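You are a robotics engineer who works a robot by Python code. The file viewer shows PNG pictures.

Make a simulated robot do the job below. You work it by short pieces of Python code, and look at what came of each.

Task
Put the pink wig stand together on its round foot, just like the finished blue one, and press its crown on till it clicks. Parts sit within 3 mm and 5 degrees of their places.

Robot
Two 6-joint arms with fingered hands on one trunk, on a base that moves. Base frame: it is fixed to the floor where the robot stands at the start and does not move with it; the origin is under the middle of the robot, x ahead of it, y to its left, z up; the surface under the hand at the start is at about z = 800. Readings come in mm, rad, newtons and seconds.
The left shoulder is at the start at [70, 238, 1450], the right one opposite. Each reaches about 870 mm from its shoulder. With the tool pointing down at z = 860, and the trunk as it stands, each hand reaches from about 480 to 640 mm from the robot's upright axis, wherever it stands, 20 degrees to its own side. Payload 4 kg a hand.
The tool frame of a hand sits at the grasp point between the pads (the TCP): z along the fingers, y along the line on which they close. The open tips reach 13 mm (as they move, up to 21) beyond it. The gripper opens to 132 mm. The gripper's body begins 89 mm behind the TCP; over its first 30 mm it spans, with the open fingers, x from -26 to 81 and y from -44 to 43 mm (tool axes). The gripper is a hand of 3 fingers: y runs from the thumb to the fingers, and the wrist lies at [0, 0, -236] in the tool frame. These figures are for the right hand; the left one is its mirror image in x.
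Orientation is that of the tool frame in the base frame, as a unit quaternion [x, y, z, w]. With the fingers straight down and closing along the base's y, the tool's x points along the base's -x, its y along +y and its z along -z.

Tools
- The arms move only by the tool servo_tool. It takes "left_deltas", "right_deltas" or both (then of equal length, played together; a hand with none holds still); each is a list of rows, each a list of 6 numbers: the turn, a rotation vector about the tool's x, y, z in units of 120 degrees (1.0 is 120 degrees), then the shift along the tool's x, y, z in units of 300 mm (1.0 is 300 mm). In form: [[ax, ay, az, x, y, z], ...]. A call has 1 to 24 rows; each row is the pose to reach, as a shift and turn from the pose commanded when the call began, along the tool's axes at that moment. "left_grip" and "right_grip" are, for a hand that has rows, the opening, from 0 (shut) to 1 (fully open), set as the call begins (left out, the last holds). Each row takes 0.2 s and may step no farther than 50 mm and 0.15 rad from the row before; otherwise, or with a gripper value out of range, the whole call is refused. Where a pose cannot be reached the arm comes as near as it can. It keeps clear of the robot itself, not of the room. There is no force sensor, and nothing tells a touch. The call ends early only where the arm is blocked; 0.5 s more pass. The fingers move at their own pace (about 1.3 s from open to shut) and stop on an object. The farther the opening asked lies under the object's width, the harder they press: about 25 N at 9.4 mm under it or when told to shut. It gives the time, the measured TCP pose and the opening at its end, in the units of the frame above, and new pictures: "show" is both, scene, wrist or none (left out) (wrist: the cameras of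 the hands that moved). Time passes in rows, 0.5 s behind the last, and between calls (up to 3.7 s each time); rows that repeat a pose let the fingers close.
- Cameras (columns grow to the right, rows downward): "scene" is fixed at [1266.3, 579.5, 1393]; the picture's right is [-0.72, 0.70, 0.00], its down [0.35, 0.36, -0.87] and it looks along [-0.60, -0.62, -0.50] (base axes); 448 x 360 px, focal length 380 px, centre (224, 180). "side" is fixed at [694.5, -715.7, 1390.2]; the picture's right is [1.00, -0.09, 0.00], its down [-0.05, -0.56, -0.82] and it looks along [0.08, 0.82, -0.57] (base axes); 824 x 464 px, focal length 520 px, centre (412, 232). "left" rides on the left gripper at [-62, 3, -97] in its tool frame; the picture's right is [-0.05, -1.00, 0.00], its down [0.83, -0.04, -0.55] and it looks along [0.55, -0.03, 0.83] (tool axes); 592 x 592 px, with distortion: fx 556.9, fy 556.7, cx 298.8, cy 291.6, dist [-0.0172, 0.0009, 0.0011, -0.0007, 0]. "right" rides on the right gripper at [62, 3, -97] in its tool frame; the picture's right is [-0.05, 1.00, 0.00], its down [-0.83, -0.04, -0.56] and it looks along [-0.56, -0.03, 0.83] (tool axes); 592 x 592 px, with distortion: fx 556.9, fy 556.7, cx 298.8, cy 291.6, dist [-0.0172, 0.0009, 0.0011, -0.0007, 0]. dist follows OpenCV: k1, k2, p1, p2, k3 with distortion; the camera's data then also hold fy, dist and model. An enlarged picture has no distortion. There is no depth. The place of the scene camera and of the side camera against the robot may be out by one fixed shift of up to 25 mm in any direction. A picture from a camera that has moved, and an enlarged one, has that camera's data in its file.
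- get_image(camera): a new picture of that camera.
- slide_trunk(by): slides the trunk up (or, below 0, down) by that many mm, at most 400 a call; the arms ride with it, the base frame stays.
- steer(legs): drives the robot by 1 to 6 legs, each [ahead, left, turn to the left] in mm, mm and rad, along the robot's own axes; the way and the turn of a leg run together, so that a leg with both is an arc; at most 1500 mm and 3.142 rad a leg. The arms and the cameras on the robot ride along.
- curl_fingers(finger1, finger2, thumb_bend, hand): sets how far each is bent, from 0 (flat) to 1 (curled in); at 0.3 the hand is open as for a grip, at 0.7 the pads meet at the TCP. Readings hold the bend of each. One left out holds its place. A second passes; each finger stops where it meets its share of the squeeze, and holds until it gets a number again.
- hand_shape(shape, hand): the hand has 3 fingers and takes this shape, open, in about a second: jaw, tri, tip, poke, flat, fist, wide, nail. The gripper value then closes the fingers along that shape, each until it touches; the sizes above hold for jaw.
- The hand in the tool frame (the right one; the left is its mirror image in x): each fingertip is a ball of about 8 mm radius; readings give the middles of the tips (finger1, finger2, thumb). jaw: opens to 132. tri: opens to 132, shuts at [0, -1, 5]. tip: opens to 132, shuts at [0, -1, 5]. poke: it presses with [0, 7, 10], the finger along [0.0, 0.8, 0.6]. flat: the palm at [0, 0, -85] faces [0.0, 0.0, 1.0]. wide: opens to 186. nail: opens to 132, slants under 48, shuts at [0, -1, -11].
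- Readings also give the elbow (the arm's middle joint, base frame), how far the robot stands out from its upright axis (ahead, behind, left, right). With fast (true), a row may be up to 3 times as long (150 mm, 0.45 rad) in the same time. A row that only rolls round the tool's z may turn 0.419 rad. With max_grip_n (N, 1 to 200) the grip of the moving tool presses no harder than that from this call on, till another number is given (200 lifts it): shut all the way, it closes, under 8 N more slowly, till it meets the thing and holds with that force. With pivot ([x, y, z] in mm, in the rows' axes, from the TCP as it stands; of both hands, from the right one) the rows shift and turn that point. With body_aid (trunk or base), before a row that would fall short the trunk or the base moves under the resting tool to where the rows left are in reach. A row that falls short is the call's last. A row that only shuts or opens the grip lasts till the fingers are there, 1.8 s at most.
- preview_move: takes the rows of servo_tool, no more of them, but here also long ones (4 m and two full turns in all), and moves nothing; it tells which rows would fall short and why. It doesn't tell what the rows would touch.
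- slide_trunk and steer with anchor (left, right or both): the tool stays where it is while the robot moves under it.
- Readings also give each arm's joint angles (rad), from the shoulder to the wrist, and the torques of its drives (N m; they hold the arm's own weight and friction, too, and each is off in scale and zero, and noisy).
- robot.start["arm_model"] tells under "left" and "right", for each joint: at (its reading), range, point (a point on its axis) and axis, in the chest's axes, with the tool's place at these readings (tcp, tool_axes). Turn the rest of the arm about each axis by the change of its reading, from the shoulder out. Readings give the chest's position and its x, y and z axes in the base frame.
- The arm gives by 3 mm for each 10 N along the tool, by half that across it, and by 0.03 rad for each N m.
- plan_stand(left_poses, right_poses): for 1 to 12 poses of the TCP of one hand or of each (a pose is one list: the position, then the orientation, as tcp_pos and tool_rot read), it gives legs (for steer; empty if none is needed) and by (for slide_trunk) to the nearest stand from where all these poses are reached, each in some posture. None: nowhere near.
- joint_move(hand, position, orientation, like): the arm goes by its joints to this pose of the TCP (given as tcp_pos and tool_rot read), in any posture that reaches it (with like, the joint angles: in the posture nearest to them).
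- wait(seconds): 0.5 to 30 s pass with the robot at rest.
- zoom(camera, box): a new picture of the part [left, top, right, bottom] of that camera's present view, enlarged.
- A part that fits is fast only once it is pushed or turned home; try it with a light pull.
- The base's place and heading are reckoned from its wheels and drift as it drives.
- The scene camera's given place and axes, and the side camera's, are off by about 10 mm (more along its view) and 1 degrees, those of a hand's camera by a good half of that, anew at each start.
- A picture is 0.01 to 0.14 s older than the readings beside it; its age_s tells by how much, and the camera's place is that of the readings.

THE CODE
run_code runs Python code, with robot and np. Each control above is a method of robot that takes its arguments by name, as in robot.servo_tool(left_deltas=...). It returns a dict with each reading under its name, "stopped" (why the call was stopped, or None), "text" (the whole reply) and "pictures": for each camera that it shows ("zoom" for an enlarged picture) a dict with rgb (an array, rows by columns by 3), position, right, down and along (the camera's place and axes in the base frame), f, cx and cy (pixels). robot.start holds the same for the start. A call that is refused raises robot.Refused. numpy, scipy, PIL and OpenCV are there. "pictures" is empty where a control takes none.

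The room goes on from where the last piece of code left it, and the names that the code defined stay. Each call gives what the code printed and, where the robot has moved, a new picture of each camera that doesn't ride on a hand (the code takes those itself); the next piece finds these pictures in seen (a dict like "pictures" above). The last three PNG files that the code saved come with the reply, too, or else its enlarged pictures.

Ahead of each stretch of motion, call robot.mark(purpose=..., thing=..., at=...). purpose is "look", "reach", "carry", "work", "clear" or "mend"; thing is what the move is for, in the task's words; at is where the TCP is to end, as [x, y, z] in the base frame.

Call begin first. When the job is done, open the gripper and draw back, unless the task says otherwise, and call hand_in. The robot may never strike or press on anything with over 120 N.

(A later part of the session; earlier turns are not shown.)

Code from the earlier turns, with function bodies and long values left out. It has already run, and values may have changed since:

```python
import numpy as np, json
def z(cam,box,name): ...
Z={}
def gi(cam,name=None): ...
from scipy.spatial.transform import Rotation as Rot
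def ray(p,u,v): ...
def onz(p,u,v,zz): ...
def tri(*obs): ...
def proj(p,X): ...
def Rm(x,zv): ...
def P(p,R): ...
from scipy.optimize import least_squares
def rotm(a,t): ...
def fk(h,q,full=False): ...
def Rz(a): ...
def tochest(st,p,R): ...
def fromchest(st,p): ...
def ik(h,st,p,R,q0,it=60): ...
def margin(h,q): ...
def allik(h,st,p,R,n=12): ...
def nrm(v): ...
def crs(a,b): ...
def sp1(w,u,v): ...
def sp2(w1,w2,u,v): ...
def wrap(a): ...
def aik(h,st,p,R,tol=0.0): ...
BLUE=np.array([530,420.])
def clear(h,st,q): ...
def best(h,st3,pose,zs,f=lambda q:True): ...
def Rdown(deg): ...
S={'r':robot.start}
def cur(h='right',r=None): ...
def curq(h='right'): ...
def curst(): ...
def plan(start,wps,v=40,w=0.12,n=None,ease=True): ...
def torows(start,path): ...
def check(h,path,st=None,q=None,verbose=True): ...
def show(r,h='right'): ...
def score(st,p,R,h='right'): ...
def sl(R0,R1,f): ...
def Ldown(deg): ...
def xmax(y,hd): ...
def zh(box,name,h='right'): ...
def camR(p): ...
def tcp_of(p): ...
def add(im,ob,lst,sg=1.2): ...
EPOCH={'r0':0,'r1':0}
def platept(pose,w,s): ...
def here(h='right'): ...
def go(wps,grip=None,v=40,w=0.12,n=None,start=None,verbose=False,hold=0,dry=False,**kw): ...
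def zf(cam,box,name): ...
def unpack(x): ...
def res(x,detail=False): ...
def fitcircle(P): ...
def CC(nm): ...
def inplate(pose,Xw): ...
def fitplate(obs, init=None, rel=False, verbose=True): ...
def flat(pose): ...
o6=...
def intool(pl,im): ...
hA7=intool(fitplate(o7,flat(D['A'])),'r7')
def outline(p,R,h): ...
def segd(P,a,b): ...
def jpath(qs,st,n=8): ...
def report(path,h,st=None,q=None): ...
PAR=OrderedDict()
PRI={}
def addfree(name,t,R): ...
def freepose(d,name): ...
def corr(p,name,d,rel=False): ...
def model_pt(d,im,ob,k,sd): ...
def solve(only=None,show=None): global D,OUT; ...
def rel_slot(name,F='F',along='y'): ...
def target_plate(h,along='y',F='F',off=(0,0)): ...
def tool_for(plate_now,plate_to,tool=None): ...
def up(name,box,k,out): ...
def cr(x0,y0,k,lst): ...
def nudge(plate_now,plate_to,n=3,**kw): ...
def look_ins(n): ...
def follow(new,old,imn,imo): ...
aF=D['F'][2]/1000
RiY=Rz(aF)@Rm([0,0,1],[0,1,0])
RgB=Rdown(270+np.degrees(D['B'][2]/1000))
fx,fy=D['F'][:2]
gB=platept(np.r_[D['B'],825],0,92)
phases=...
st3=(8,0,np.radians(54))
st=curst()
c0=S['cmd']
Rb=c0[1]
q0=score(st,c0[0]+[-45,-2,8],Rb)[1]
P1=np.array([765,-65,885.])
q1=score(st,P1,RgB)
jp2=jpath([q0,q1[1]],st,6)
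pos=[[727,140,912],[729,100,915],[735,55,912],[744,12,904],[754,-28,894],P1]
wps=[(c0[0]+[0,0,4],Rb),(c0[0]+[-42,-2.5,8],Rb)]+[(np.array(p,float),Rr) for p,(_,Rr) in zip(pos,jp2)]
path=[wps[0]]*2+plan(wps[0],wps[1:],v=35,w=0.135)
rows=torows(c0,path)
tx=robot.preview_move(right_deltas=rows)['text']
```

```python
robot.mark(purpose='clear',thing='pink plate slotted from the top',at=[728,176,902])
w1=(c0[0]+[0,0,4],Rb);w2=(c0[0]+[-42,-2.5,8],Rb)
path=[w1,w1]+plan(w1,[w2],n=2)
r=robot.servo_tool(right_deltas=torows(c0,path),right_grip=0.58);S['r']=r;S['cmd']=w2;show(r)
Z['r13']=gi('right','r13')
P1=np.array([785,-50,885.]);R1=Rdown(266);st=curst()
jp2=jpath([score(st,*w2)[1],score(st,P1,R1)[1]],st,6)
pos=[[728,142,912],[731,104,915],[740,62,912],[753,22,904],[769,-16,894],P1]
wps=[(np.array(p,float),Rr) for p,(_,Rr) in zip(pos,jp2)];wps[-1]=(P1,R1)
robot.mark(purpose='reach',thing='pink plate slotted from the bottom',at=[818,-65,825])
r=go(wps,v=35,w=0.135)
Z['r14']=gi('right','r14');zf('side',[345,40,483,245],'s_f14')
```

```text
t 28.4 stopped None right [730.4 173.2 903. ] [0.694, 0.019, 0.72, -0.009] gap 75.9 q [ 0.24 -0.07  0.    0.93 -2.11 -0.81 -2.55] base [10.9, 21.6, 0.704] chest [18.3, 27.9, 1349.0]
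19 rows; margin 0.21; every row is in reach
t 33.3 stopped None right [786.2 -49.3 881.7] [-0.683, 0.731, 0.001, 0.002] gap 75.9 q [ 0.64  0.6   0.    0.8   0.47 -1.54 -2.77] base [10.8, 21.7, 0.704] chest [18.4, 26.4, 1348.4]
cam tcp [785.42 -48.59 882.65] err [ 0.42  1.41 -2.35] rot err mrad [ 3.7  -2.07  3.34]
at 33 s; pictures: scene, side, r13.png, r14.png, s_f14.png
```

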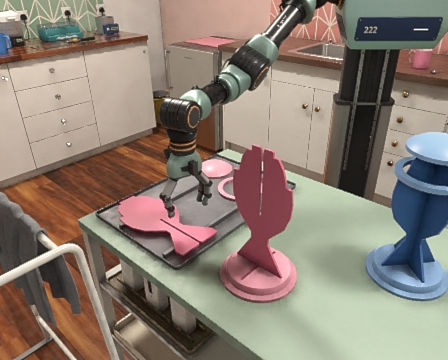

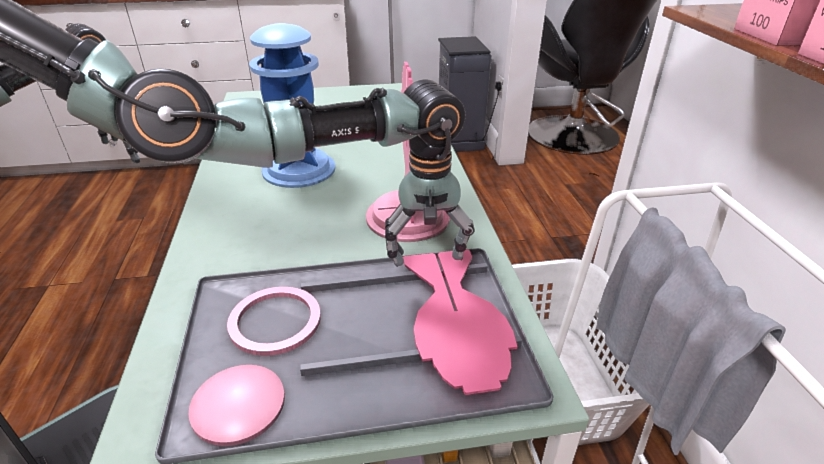

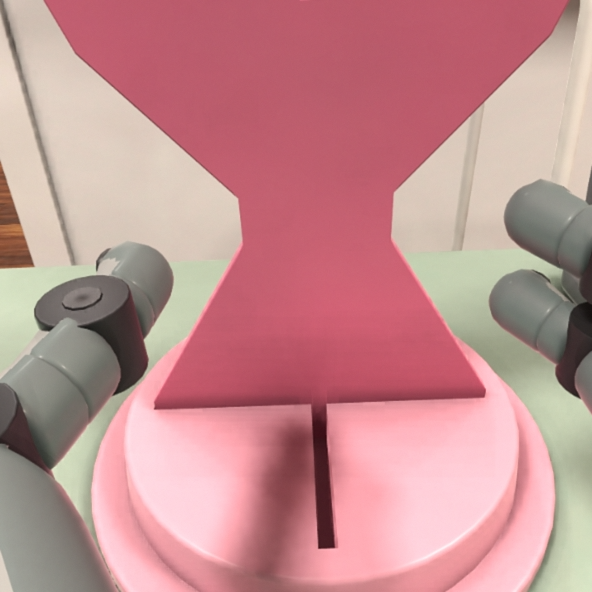

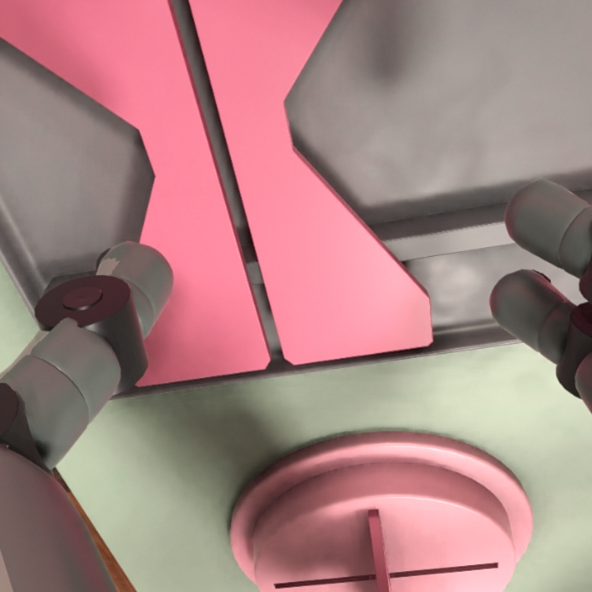

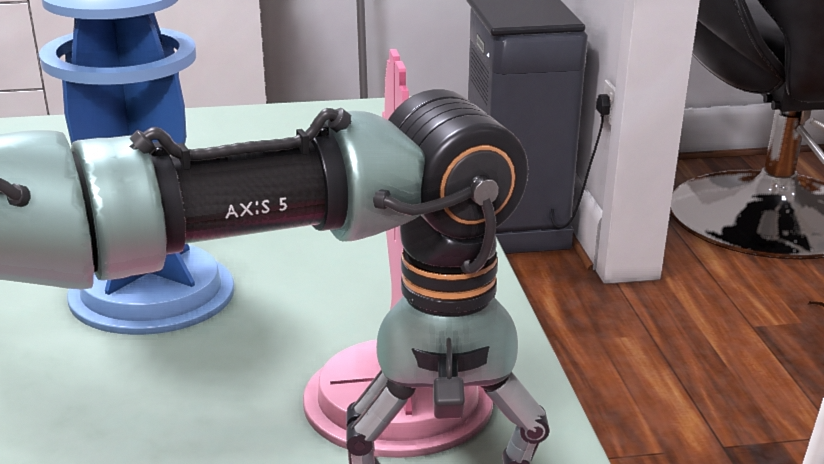

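```python
r=robot.steer(legs=[[-10.5,-3.5,0.221]],anchor='right');S['r']=r;show(r);show(r,'left')
if not r['stopped']:
    r=robot.slide_trunk(by=-172,anchor='right');S['r']=r;show(r);show(r,'left')
CUREP=2
for k in range(2,15): EPOCH['r%d'%k]=1
Z['r15']=gi('right','r15')
```

```text
t 35.6 stopped None right [784.2 -54.3 882.1] [-0.679, 0.734, 0.0, 0.001] gap 75.9 q [ 0.24  0.94  0.    0.99  0.91 -1.46 -2.61] base [5.5, 18.8, 0.916] chest [12.9, 15.1, 1349.3]
t 35.6 stopped None left [ 26.4 478.2 845.7] [-0.442, 0.897, 0.001, -0.002] gap 131.8 q [-0.11  0.13  0.    1.94  0.14 -1.83  1.62] base [5.5, 18.8, 0.916] chest [12.9, 15.1, 1349.3]
t 38.8 stopped None right [784.8 -54.  882.1] [-0.679, 0.734, 0.001, 0.001] gap 75.9 q [ 0.21  1.28  0.    1.29  1.23 -1.69 -2.42] base [5.5, 18.8, 0.915] chest [12.7, 15.4, 1177.2]
t 38.8 stopped None left [ 27.  477.9 673.4] [-0.442, 0.897, 0.001, -0.002] gap 131.8 q [-0.11  0.13  0.    1.95  0.14 -1.83  1.62] base [5.5, 18.8, 0.915] chest [12.7, 15.4, 1177.2]
at 39 s; pictures: scene, side, r15.png
```

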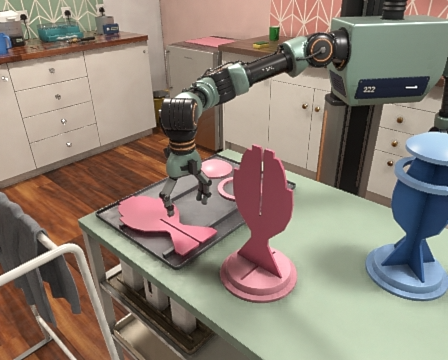

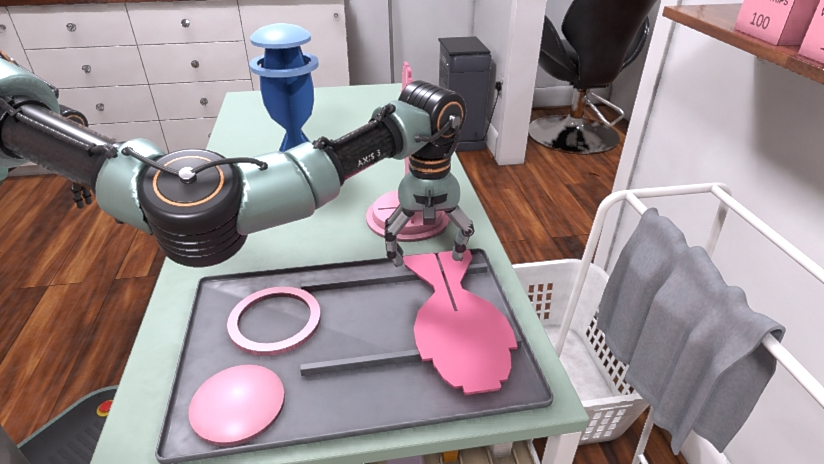

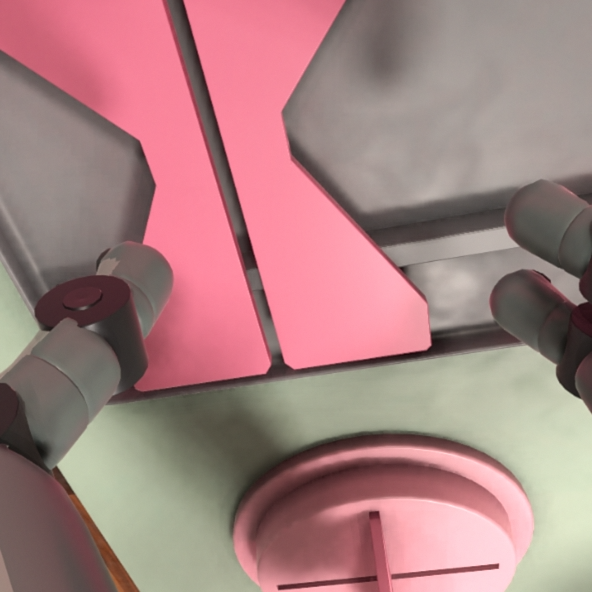

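```python
PAR['odo2']=np.zeros(3);PRI['odo2']=(0,[4,4,6])
add('r14','B',[('n2',1,139,129),('n1',1,155,177),('n2',-1,284,103),('n1',-1,293,149),('b3',-1,429,298),('b2',-1,431,342),('b',-1,426,347),('b0',-1,293,365),('b00',-1,283,358),('b0',1,265,369),('b00',1,269,361)],1.0)
add('r14','F',[('x',1,275,586),('x',-1,497,565)],1.0)
add('r15','B',[('n2',1,139,140),('n1',1,156,186),('n2',-1,282,113),('n1',-1,291,158),('b3',-1,427,303),('b2',-1,430,346),('b',-1,425,351),('b0',-1,294,369),('b00',-1,284,362),('b0',1,266,374),('b00',1,270,366)],1.0)
add('r15','F',[('x',1,279,587),('x',-1,499,566)],1.0)
solve(show=['F','B','A','hand','odo2'])
def toR(p,R=np.eye(3)):
    o=D['odo%d'%CUREP];Q=Rz(o[2]/1000);return Q.T@(np.array(p)-np.r_[o[:2],0]),Q.T@R
def toW(p,R=np.eye(3)):
    o=D['odo%d'%CUREP];Q=Rz(o[2]/1000);return Q@np.array(p)+np.r_[o[:2],0],Q@R
RgB=Rdown(270+np.degrees(D['B'][2]/1000));gB=platept(np.r_[D['B'],D['A'][3]],-2.5,91.5)
r=go([toR(gB+[0,0,24],RgB)],n=5)
if r: Z['r16']=gi('right','r16');zf('side',[375,235,513,313],'s_f16');zf('scene',[140,190,215,250],'c_f16');print(r['right_fingertips'])
```

```text
off ('s_p_bot', 'B', 'n1', -1) [ 0.68 -3.95]
   off ('r1', 'A', '9', -1) [0.55 2.94]
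   off ('r1', 'A', '9', 1) [-3.05 -1.75]
   off ('r2_pA', 'A', 'b2', -1) [-0.11 -3.02]
   off ('r4', 'A', 'n1', 1) [0.14 3.29]
   off ('s_f4', 'T', (np.float64(-11.6), np.float64(39.5), np.float64(4.6)), 0) [1.37 8.32]
rms 0.78
hand [ -8.21   0.66 -11.57  -1.98  -1.77  -4.17] +- [0.39 0.35 0.67 1.29 1.35 1.51]
A [651.47  10.74  71.38 824.45] +- [0.27 0.36 1.55 0.38]
B [810.74  26.52  70.  ] +- [0.51 0.43 1.76]
F [774.34 179.11  59.44 827.21  60.27] +- [0.54 0.48 1.75 0.39 0.14]
odo2 [1.08 0.   2.35] +- [0.85 1.87 2.25]
5 rows; margin 0.22; every row is in reach
t 40.3 stopped None right [815.1 -66.5 846.2] [0.731, -0.682, 0.0, -0.001] gap 75.9 q [ 0.39  1.11  0.    1.06  0.99 -1.7  -2.75] base [5.5, 18.8, 0.915] chest [12.5, 15.2, 1177.2]
cam tcp [815.19 -67.7  845.55] err [ 1.78 -0.85 -2.9 ] rot err mrad [ 2.41 -2.51  2.27]
[[12.0, 45.8, 5.2], [-12.1, 46.4, 4.8], [0.0, -46.9, 3.5]]
at 40 s; pictures: scene, side, r16.png, s_f16.png, c_f16.png
```

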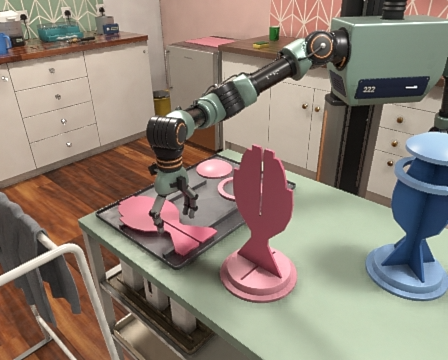

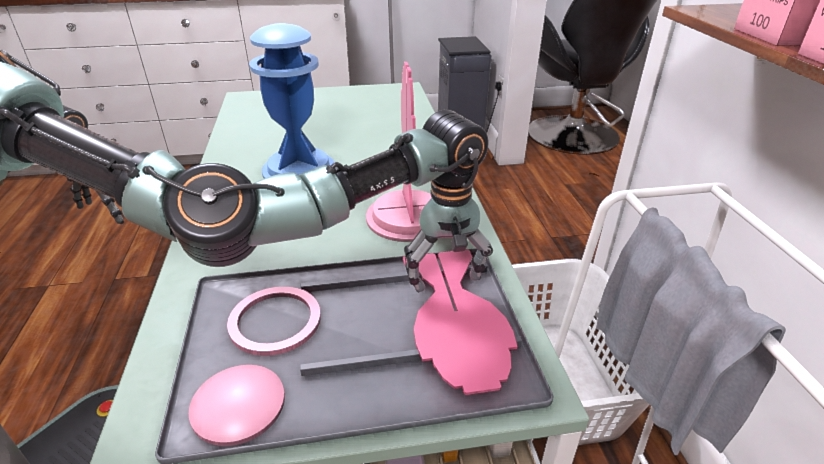

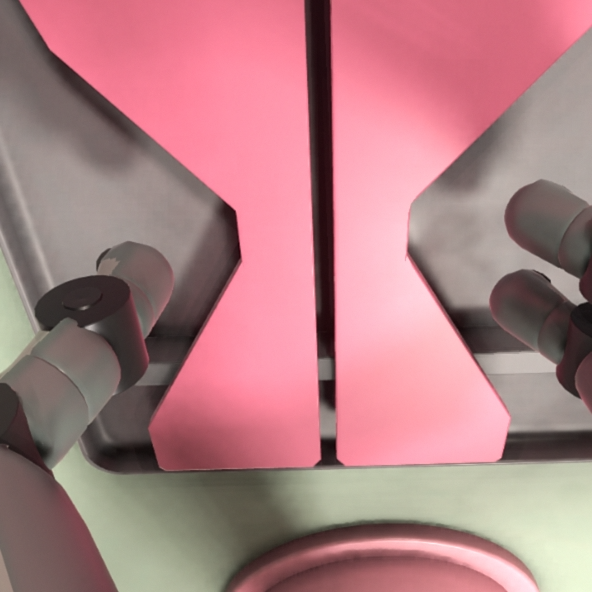

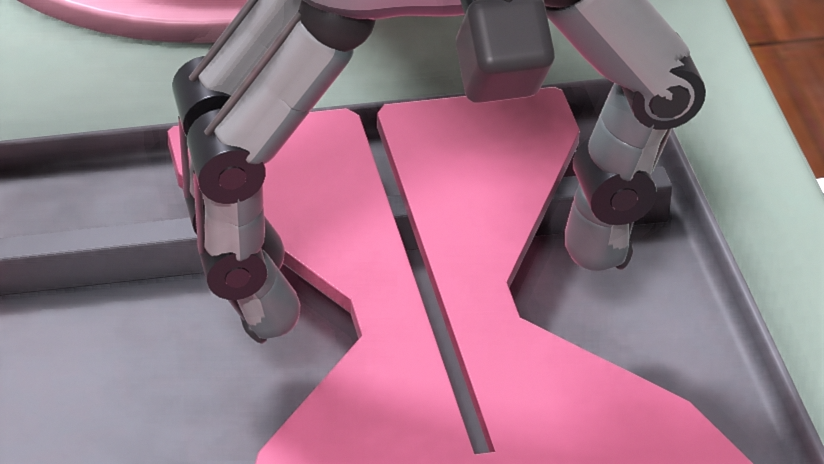

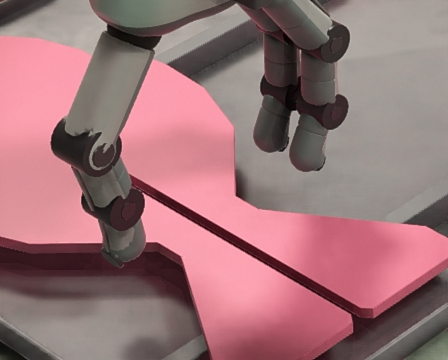

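```python
add('r16','B',[('4',1,50,49),('n2',1,236,210),('n1',1,241,260),('b3',1,149,427),('b2',1,159,467),('b',1,167,471),('b0',1,313,467),('b00',1,321,461),('b00',-1,337,460),('b0',-1,346,466),('b',-1,497,463),('b2',-1,503,458),('b3',-1,511,418),('n1',-1,406,256),('n2',-1,411,205)],1.0)
solve(show=['B','A','hand','odo2','pn_r16'])
def truetool(im):
    c=corr(Z[im],im,D);c0=corr(Z[im],im,D,True);t,R=tcp_of(Z[im]);dR=camR(c)@camR(c0).T
    return np.array(c['position'])+dR@(t-np.array(c0['position'])),dR@R
def rel(tool,pl): return tool[1].T@(pl[0]-tool[0]),tool[1].T@pl[1]
hA6=intool(fitplate(o6,flat(D['A'])),'r6');print('A grasp',hA6[0])
tl=truetool('r16');plB=flat(np.r_[D['B'],D['A'][3]]);print('B now',rel(tl,plB))
RgB=Rdown(270+np.degrees(D['B'][2]/1000));want=plB[0]-RgB@hA6[0]
st=here();dp=toR(want)[0]-toR(tl[0])[0];dR=RgB@tl[1].T;print(dp,1000*Rot.from_matrix(dR).as_rotvec())
r=go([(st[0]+dp,dR@st[1])],n=4,start=st,grip=0.52)
if r: Z['r17']=gi('right','r17');zf('side',[375,245,513,323],'s_f17');zf('scene',[140,190,215,250],'c_f17')
```

```text
off ('s_p_bot', 'B', 'n1', -1) [ 0.69 -3.95]
   off ('r1', 'A', '9', -1) [0.53 2.91]
   off ('r1', 'A', '9', 1) [-3.06 -1.77]
   off ('r2_pA', 'A', 'b2', -1) [-0.13 -3.05]
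   off ('r4', 'A', 'n1', 1) [0.1  3.25]
   off ('s_f4', 'T', (np.float64(-11.6), np.float64(39.5), np.float64(4.6)), 0) [1.3  8.28]
rms 0.78
hand [ -8.14   0.7  -11.61  -1.85  -2.37  -4.65] +- [0.38 0.34 0.65 1.27 1.29 1.48]
A [651.47  10.75  71.66 824.45] +- [0.27 0.36 1.54 0.37]
B [810.75  26.58  70.3 ] +- [0.5  0.43 1.73]
odo2 [0.35 0.12 2.64] +- [0.87 1.53 1.77]
pn_r16 [-0.61  0.29  0.01 -0.12 -0.52  0.2 ] +- [0.78 0.58 0.38 1.36 1.49 1.32]
rms px 0.51 sd [0.13 0.16 0.21 3.07 3.25 1.71]
A grasp [-91.02  -2.57   0.6 ]
B now (array([-91.77,  -2.21,  21.29]), array([[ 0.,  1.,  0.],
       [-1.,  0.,  0.],
       [ 0., -0.,  1.]]))
[ -0.56   0.76 -20.5 ] [-2.3   3.02 -2.46]
4 rows; margin 0.19; every row is in reach
t 42.0 stopped None right [814.3 -65.9 826.2] [0.73, -0.683, -0.001, 0.002] gap 67.9 q [ 0.39  1.08  0.    1.03  0.96 -1.67 -2.77] base [5.5, 18.8, 0.915] chest [12.7, 15.3, 1177.2]
cam tcp [813.87 -66.6  826.69] err [-0.76  0.34  1.64] rot err mrad [-1.93  1.35 -2.35]
at 42 s; pictures: scene, side, r17.png, s_f17.png, c_f17.png
```

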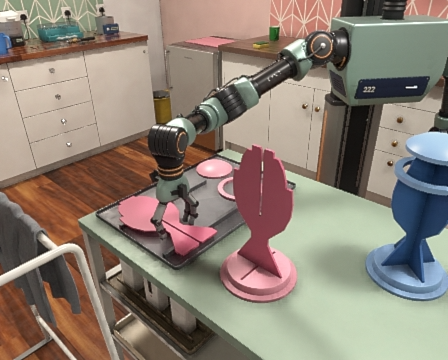

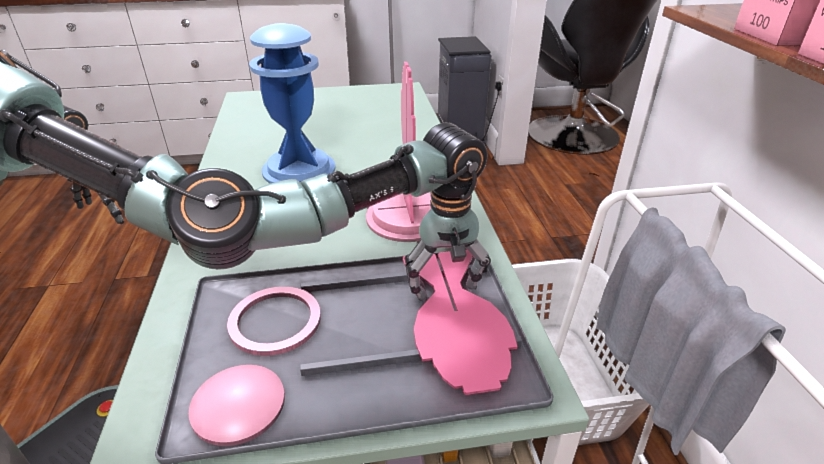

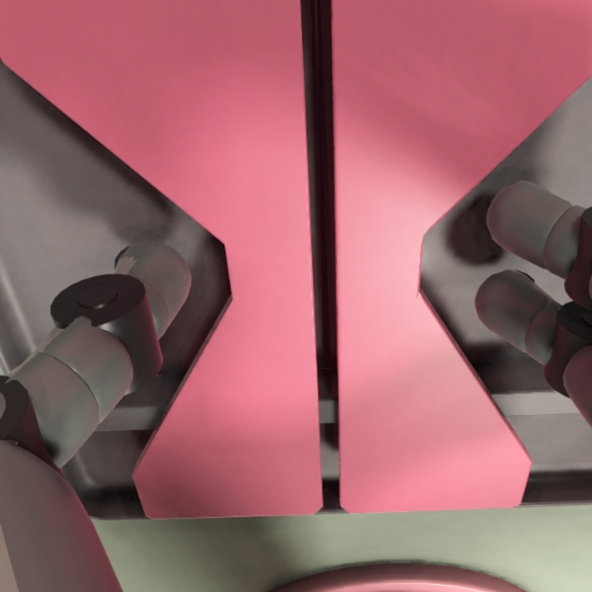

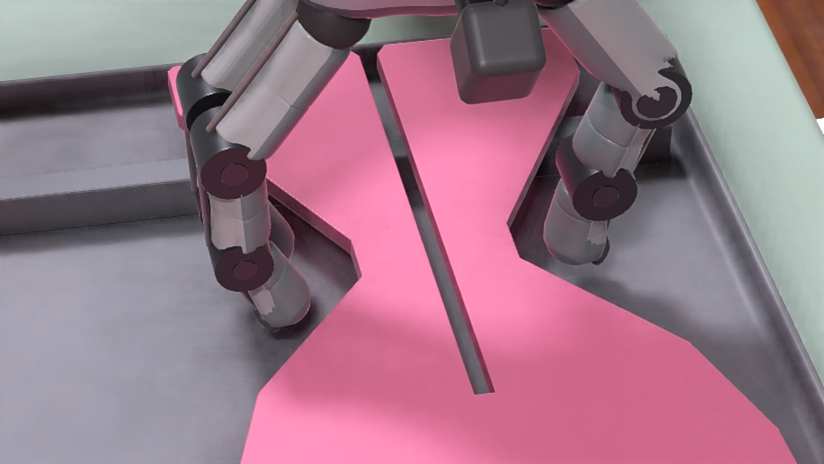

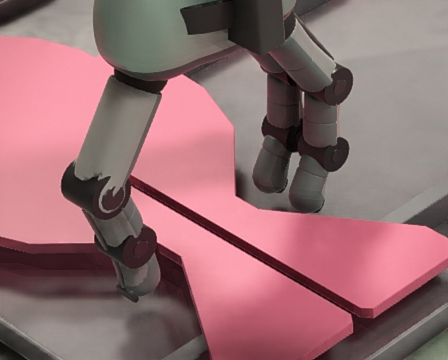

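```python
r=robot.servo_tool(right_deltas=[[0,0,0,0,0,0.6/300]],right_grip=0.0);S['r']=r;show(r);print(r['right_fingertips'],r['right_bend'])
Z['r18']=gi('right','r18')
st=curst();t,R=here()
aF=D['F'][2]/1000;RiY=Rz(aF)@Rm([0,0,1],[0,1,0]);pY,RY=toR(np.r_[D['F'][:2],1222],RiY)
q0=score(st,t+[0,0,45],R);q1=score(st,pY,RY);print(q0,q1)
jp=jpath([q0[1],q1[1]],st,10);report(jp,hA7,q=q0[1])
```

```text
t 43.5 stopped None right [814.6 -66.1 825.9] [0.73, -0.683, 0.0, 0.003] gap 44.0 q [ 0.39  1.08  0.    1.03  0.96 -1.67 -2.77] base [5.5, 18.8, 0.915] chest [13.0, 15.4, 1177.2]
[[12.2, 29.1, 4.8], [-11.7, 29.6, 5.1], [-0.2, -30.0, 4.1]] [0.57, 0.57, 0.57]
(np.float64(0.275118916314357), array([ 0.46,  1.12,  1.04,  0.96, -1.76, -2.78])) (np.float64(0.2966869059473958), array([ 0.54,  1.25,  1.23,  2.44, -1.11,  0.47]))
0 [818. -28. 886.] [ 0.47  1.13  1.06  1.1  -1.7  -2.45] m0.31 j0.32 clr110 low [ 795. -233.  838.] arm 233 top [ 750. -222.  838.]
1 [819.  10. 907.] [ 0.48  1.14  1.08  1.25 -1.63 -2.13] m0.38 j0.32 clr127 low [ 737. -169.  829.] arm 236 top [ 697. -146.  835.]
2 [818.  46. 934.] [ 0.49  1.16  1.1   1.4  -1.57 -1.8 ] m0.44 j0.32 clr147 low [683. -88. 841.] arm 237 top [651. -57. 856.]
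3 [815.  79. 966.] [ 0.5   1.17  1.11  1.55 -1.5  -1.48] m0.51 j0.32 clr171 low [654.  -6. 878.] arm 237 top [618.  34. 906.]
4 [ 810.  108. 1003.] [ 0.5   1.18  1.13  1.7  -1.44 -1.16] m0.57 j0.32 clr197 low [677.  55. 928.] arm 237 top [600. 117. 983.]
5 [ 804.  133. 1043.] [ 0.51  1.2   1.15  1.85 -1.37 -0.83] m0.64 j0.32 clr206 low [883.  83. 985.] arm 237 top [ 601.  180. 1081.]
6 [ 797.  152. 1086.] [ 0.52  1.21  1.17  2.   -1.3  -0.51] m0.70 j0.32 clr210 low [ 846.  104. 1001.] arm 237 top [ 624.  217. 1189.]
7 [ 789.  166. 1131.] [ 0.53  1.23  1.19  2.14 -1.24 -0.18] m0.72 j0.32 clr214 low [ 803.  128. 1029.] arm 237 top [ 667.  228. 1292.]
8 [ 781.  174. 1177.] [ 0.53  1.24  1.21  2.29 -1.17  0.14] m0.57 j0.32 clr218 low [ 757.  150. 1072.] arm 237 top [ 727.  217. 1376.]
9 [ 774.  177. 1222.] [ 0.54  1.25  1.23  2.44 -1.11  0.47] m0.42 j0.32 clr222 low [ 830.  174. 1130.] arm 237 top [ 796.  193. 1431.]
at 44 s; pictures: scene, side, r18.png
```

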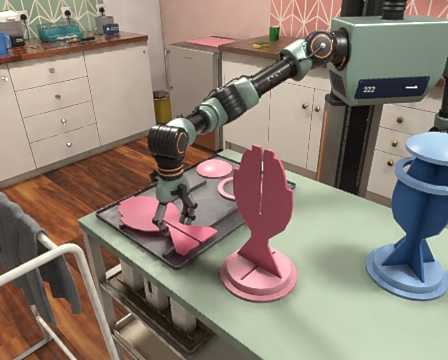

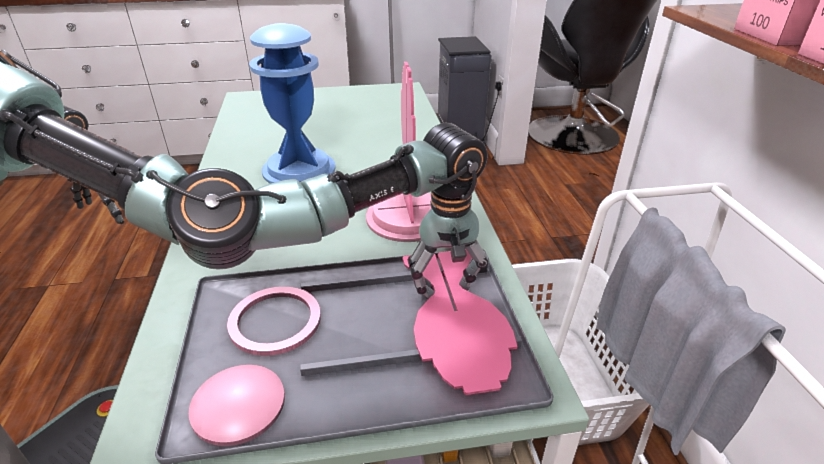

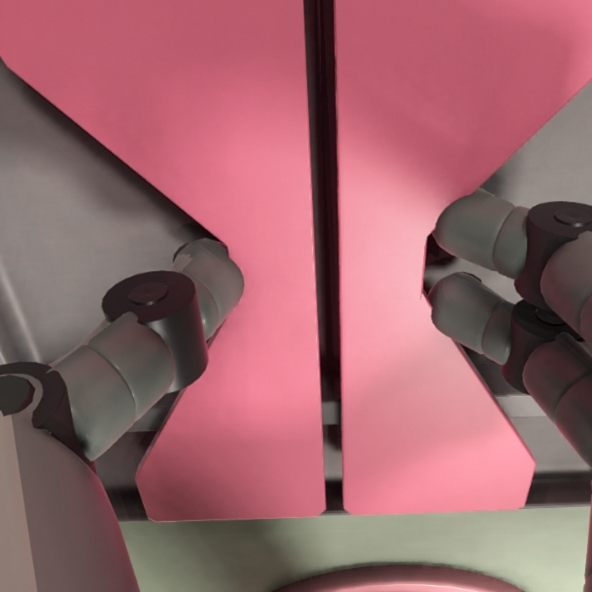

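```python
ring_=[('b',1),('b3',1),('n1',1),('n2',1),('4',1),('5',1),('6',1),('sh',1),('8',1),('9',1),('t2',1)];ring_+= [(k,-1) for k,_ in ring_[::-1]]
PV=np.array([[sd*OUT[k][0],OUT[k][1],0] for k,sd in ring_]);PV=np.vstack([PV,PV[:1]])
DEN=np.vstack([np.linspace(a,b,max(2,int(np.linalg.norm(b-a)/15)+1),endpoint=False) for a,b in zip(PV[:-1],PV[1:])]+[np.array([[w,s,0] for w in(-30,0,30) for s in (30,150,200,250)])])
Fc=toR(np.r_[D['F'][:2],0])[0];QF=Rz(aF-D['odo2'][2]/1000)
def dA(Pw):
    L=(Pw-Fc)@QF;d=np.maximum(np.abs(L-[0,0,955])-[3,74,157],0);return np.linalg.norm(d,axis=1)
def dBlue(Pw): return np.hypot(np.maximum(np.linalg.norm(Pw[:,:2]-BLUE,axis=1)-85,0),np.maximum(Pw[:,2]-1140,0))
HP=np.array([[0,45,-20],[0,-45,-20],[0,55,-60],[0,-55,-60],[0,0,-110],[62,0,-97],[0,0,-170],[0,0,-236]]);HR=np.array([20,20,25,25,45,22,45,55])
def cl(st,q,h):
    pos,Rt=fk('right',q);p=fromchest(st,pos);R=Rz(st[2])@Rt
    O=(p[:,None]+R@(h[0][:,None]+h[1]@DEN.T)).T;H=p+HP@R.T
    return p,R,min(dA(O).min(),(dA(H)-HR).min()),O[:,2].min()-828,dBlue(O).min()
st=curst();qa=score(st,t+[0,0,40],R)[1];pY,RY=toR(np.r_[D['F'][:2],1226],RiY);qb=score(st,pY,RY)[1]
U=np.linspace(0,1,25)
def qs_(a): return qa+np.outer(U,qb-qa)+np.sin(np.outer(U,np.pi*np.arange(1,4)))@a.reshape(3,6)
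def cost(a):
    Q=qs_(a);o=[a*np.repeat([1,2,3],6)*0.6];P_=[]
    for u,q in zip(U,Q):
        p,Rr,da,dz,db=cl(st,q,hA7);P_.append(p);m=margin('right',q)
        o.append([max(0,min(45,20+250*(1-u))-da)/5,max(0,min(40,10+200*u)-dz)/5,max(0,70-db)/5,*(np.maximum(0,0.2-m)*15),max(0,q[1]-1.36)*20,max(0,0.6-q[2])*15])
    P_=np.array(P_);o.append(np.diff(P_,axis=0).ravel()/60)
    return np.concatenate(o)
a0=np.zeros((3,6));a0[0]=[0.35,0.1,-0.1,-0.4,0,-0.3]
s=least_squares(cost,a0.ravel(),max_nfev=40);print(s.cost)
for q in qs_(s.x):
    p,Rr,da,dz,db=cl(st,q,hA7);print(p.round(),q,'A %d z %d blue %d'%(da,dz,db),'top',outline(p,Rr,hA7)[-1].round())
```

```text
1.8175487716130398
[814. -67. 866.] [ 0.46  1.11  1.03  0.95 -1.75 -2.78] A 80 z 23 blue 372 top [ 805. -277.  851.]
[819. -57. 887.] [ 0.51  1.13  1.01  1.   -1.76 -2.69] A 67 z 30 blue 366 top [ 790. -264.  858.]
[823. -48. 909.] [ 0.55  1.14  1.    1.05 -1.77 -2.61] A 55 z 38 blue 363 top [ 775. -249.  866.]
[827. -41. 930.] [ 0.59  1.16  0.99  1.11 -1.77 -2.52] A 47 z 46 blue 362 top [ 760. -233.  875.]
[830. -34. 951.] [ 0.62  1.18  0.99  1.16 -1.77 -2.42] A 44 z 54 blue 364 top [ 745. -216.  885.]
[832. -28. 971.] [ 0.64  1.21  0.99  1.21 -1.77 -2.32] A 47 z 64 blue 366 top [ 731. -197.  895.]
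[834. -22. 990.] [ 0.65  1.23  1.    1.27 -1.76 -2.22] A 53 z 73 blue 370 top [ 718. -177.  906.]
[ 834.  -15. 1008.] [ 0.66  1.25  1.01  1.33 -1.74 -2.12] A 56 z 83 blue 373 top [ 705. -155.  918.]
[ 834.   -7. 1026.] [ 0.67  1.27  1.02  1.39 -1.72 -2.01] A 58 z 93 blue 375 top [ 692. -131.  931.]
[ 834.    2. 1044.] [ 0.68  1.29  1.03  1.45 -1.7  -1.91] A 61 z 105 blue 375 top [ 680. -104.  946.]
[ 833.   13. 1062.] [ 0.69  1.3   1.04  1.51 -1.68 -1.82] A 56 z 119 blue 364 top [669. -75. 963.]
[ 832.   24. 1082.] [ 0.71  1.3   1.03  1.58 -1.66 -1.72] A 46 z 136 blue 345 top [658. -45. 984.]
[ 831.   36. 1104.] [ 0.75  1.3   1.02  1.64 -1.65 -1.63] A 45 z 156 blue 325 top [ 648.  -13. 1010.]
[ 830.   48. 1128.] [ 0.79  1.29  1.    1.7  -1.63 -1.54] A 45 z 181 blue 305 top [ 639.   17. 1041.]
[ 828.   60. 1152.] [ 0.83  1.27  0.98  1.77 -1.61 -1.44] A 52 z 210 blue 285 top [ 631.   46. 1079.]
[ 827.   71. 1178.] [ 0.88  1.26  0.95  1.83 -1.59 -1.34] A 52 z 240 blue 271 top [ 623.   71. 1122.]
[ 825.   81. 1202.] [ 0.92  1.24  0.93  1.89 -1.57 -1.23] A 45 z 274 blue 256 top [ 616.   92. 1170.]
[ 823.   91. 1225.] [ 0.95  1.22  0.92  1.95 -1.55 -1.09] A 49 z 312 blue 251 top [ 612.  108. 1222.]
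[ 820.  100. 1243.] [ 0.95  1.21  0.92  2.02 -1.51 -0.94] A 74 z 347 blue 250 top [ 612.  119. 1275.]
[ 817.  109. 1256.] [ 0.94  1.2   0.93  2.08 -1.47 -0.76] A 87 z 348 blue 258 top [ 619.  128. 1327.]
[ 812.  119. 1263.] [ 0.9   1.2   0.96  2.15 -1.41 -0.55] A 89 z 340 blue 265 top [ 634.  135. 1375.]
[ 807.  131. 1263.] [ 0.84  1.2   1.01  2.22 -1.35 -0.32] A 70 z 329 blue 272 top [ 661.  144. 1415.]
[ 799.  144. 1256.] [ 0.76  1.22  1.08  2.29 -1.28 -0.06] A 40 z 318 blue 274 top [ 698.  156. 1441.]
[ 788.  160. 1243.] [ 0.67  1.23  1.15  2.36 -1.2   0.2 ] A 30 z 310 blue 261 top [ 745.  173. 1450.]
[ 774.  177. 1226.] [ 0.56  1.25  1.23  2.43 -1.12  0.48] A 22 z 306 blue 226 top [ 796.  193. 1435.]
at 44 s; pictures: none, as the robot has not moved
```

```python
WP=[cl(st,q,hA7)[:2] for q in qs_(s.x)];WP[-1]=(pY,RY)
robot.mark(purpose='carry',thing='pink plate slotted from the bottom',at=[774,177,1226])
t,R=here()
r=go([(t+[0,0,20],R)]+WP[0:7],v=24,w=0.10)
if r: print(r['right_fingertips']);Z['r19']=gi('right','r19')
```

```text
10 rows; margin 0.21; every row is in reach
t 46.5 stopped None right [833.9 -20.2 987.1] [-0.505, 0.843, 0.144, 0.117] gap 43.8 q [ 0.58  1.26  0.    1.06  1.34 -1.73 -2.17] base [5.5, 18.8, 0.915] chest [13.0, 15.3, 1177.2]
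cam tcp [833.84 -21.13 987.28] err [ 0.08  0.72 -2.64] rot err mrad [-4.13  0.33 -0.73]
[[12.2, 29.1, 4.8], [-11.7, 29.6, 5.1], [0.6, -30.2, 3.8]]
at 47 s; pictures: scene, side, r19.png
```

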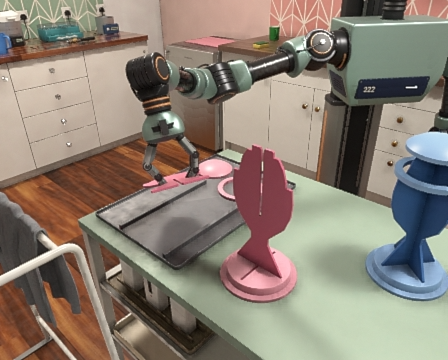

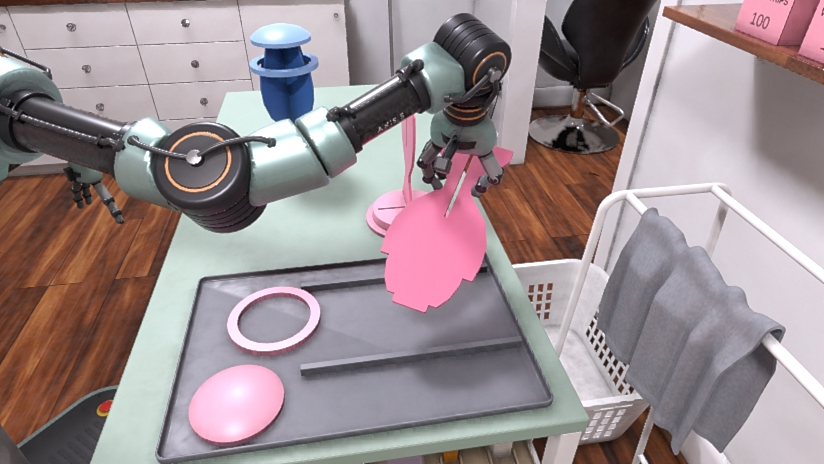

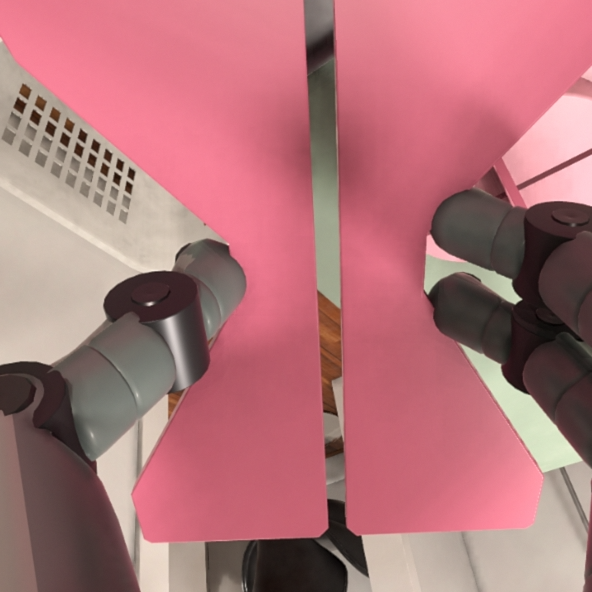

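```python
r=go(WP[7:],v=30,w=0.128)
if r: print(r['right_fingertips']);Z['r20']=gi('right','r20');zf('side',[340,0,478,110],'s_f20');zf('scene',[215,100,305,172],'c_f20')
```

```text
26 rows; margin 0.26; every row is in reach
NOT MOVED
at 47 s; pictures: scene, side
```

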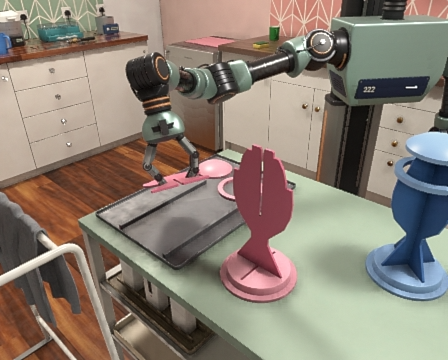

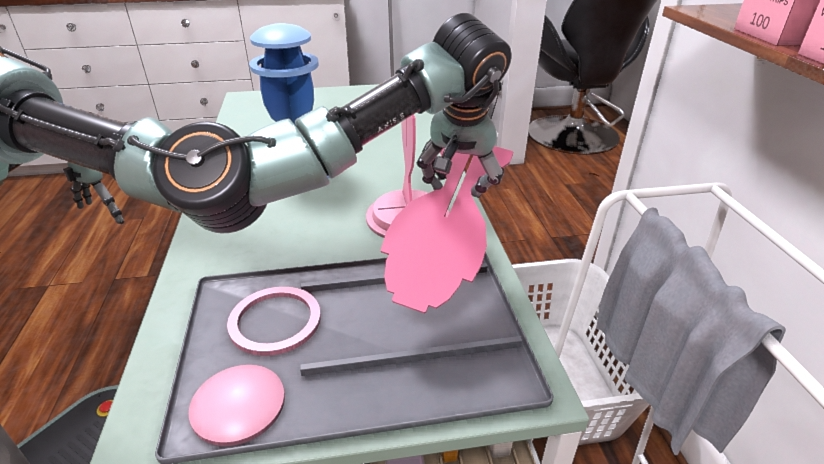

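```python
pth=plan(here(),WP[7:],v=34,w=0.14,n=24)
Rs=Rot.from_matrix([here()[1]]+[R for _,R in pth]);print((Rs[:-1].inv()*Rs[1:]).magnitude().max())
r=go(WP[7:],v=34,w=0.14,n=24)
if r: print(r['right_fingertips']);Z['r20']=gi('right','r20');zf('side',[340,0,478,110],'s_f20');zf('scene',[215,100,305,172],'c_f20')
```

```text
0.13833320241476718
24 rows; margin 0.26; every row is in reach
t 51.8 stopped None right [ 773.3  176.2 1229.3] [-0.483, -0.513, -0.486, 0.517] gap 43.3 q [ 0.52  1.28  0.    1.27  2.48 -1.07  0.47] base [5.5, 18.8, 0.915] chest [12.7, 15.4, 1177.2]
cam tcp [ 773.32  174.83 1229.26] err [-1.09 -2.14  3.26] rot err mrad [4.71 1.03 1.89]
[[12.3, 27.5, 4.8], [-11.7, 29.6, 5.1], [0.6, -30.2, 3.8]]
at 52 s; pictures: scene, side, r20.png, s_f20.png, c_f20.png
```

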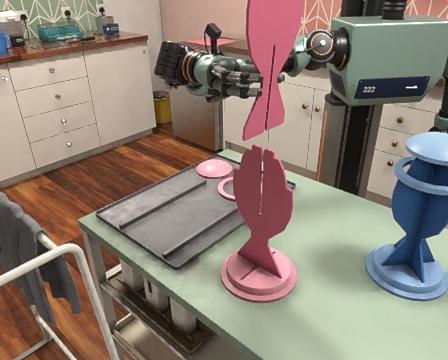

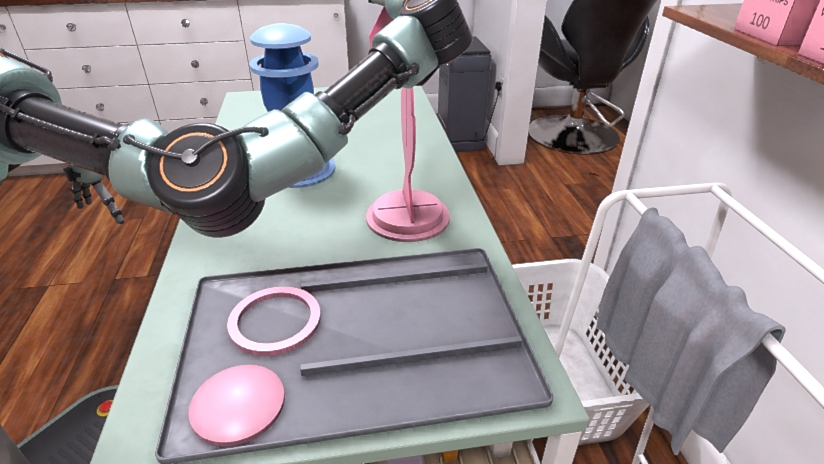

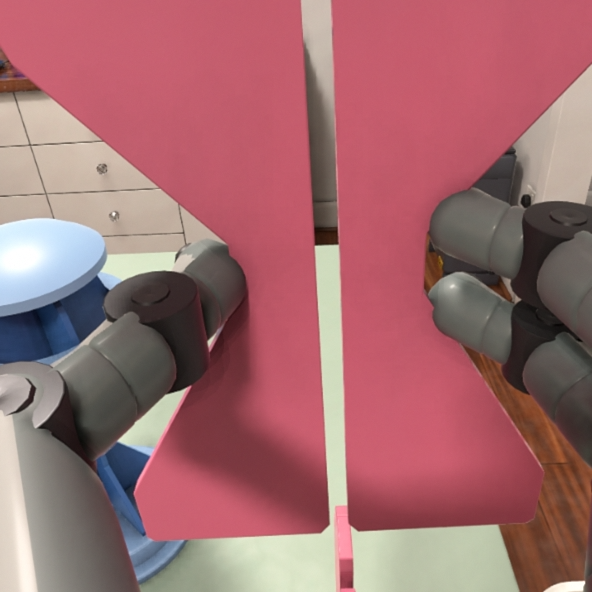

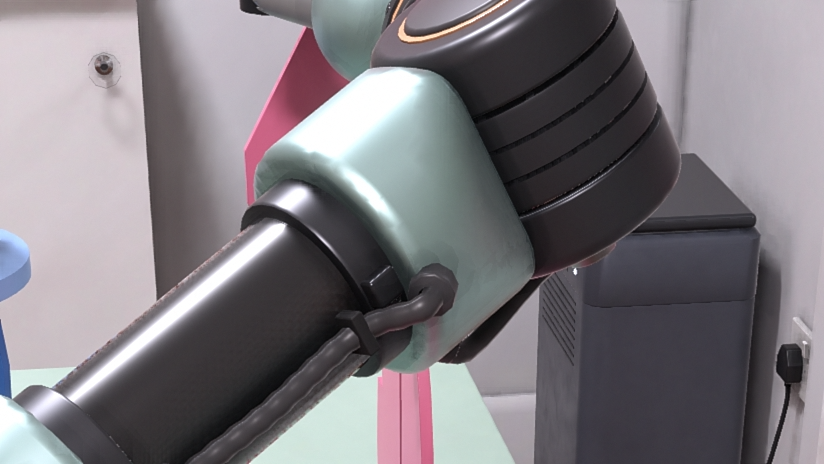

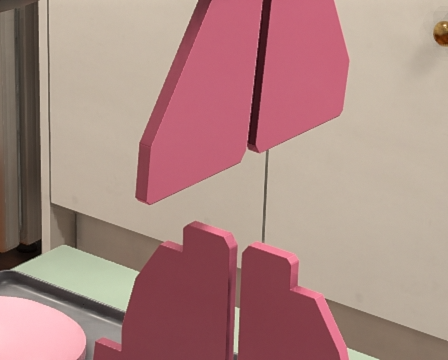

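```python
zh([270,452,410,592],'r20_C');zf('scene',[225,0,325,80],'c_f20top');zf('scene',[222,140,312,212],'c_f20A')
```

```text
at 52 s; pictures: r20_C.png, c_f20top.png, c_f20A.png
```

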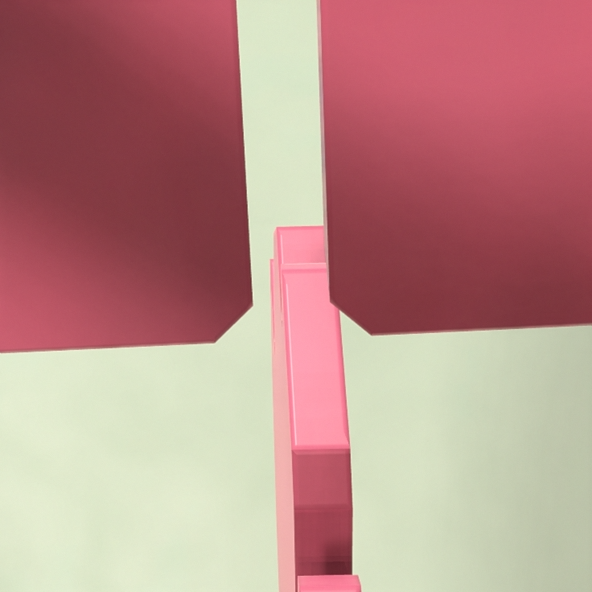

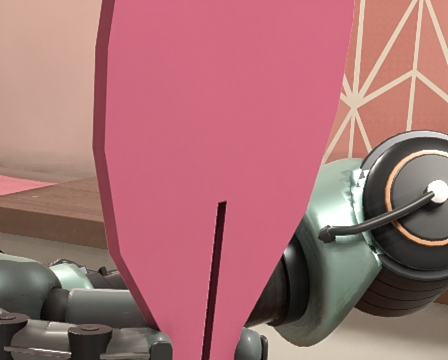

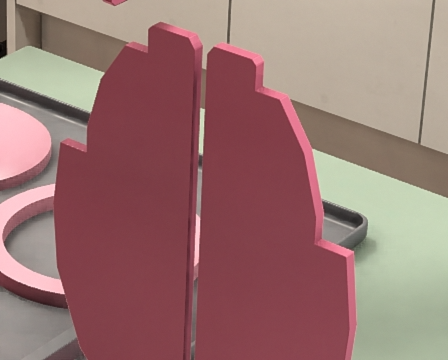

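```python
zh([115,452,255,592],'r20_L');zh([430,452,570,592],'r20_R');up('c_f20',(120,40,370,320),3,'u1')
```

```text
at 52 s; pictures: r20_L.png, r20_R.png, u1.png
```

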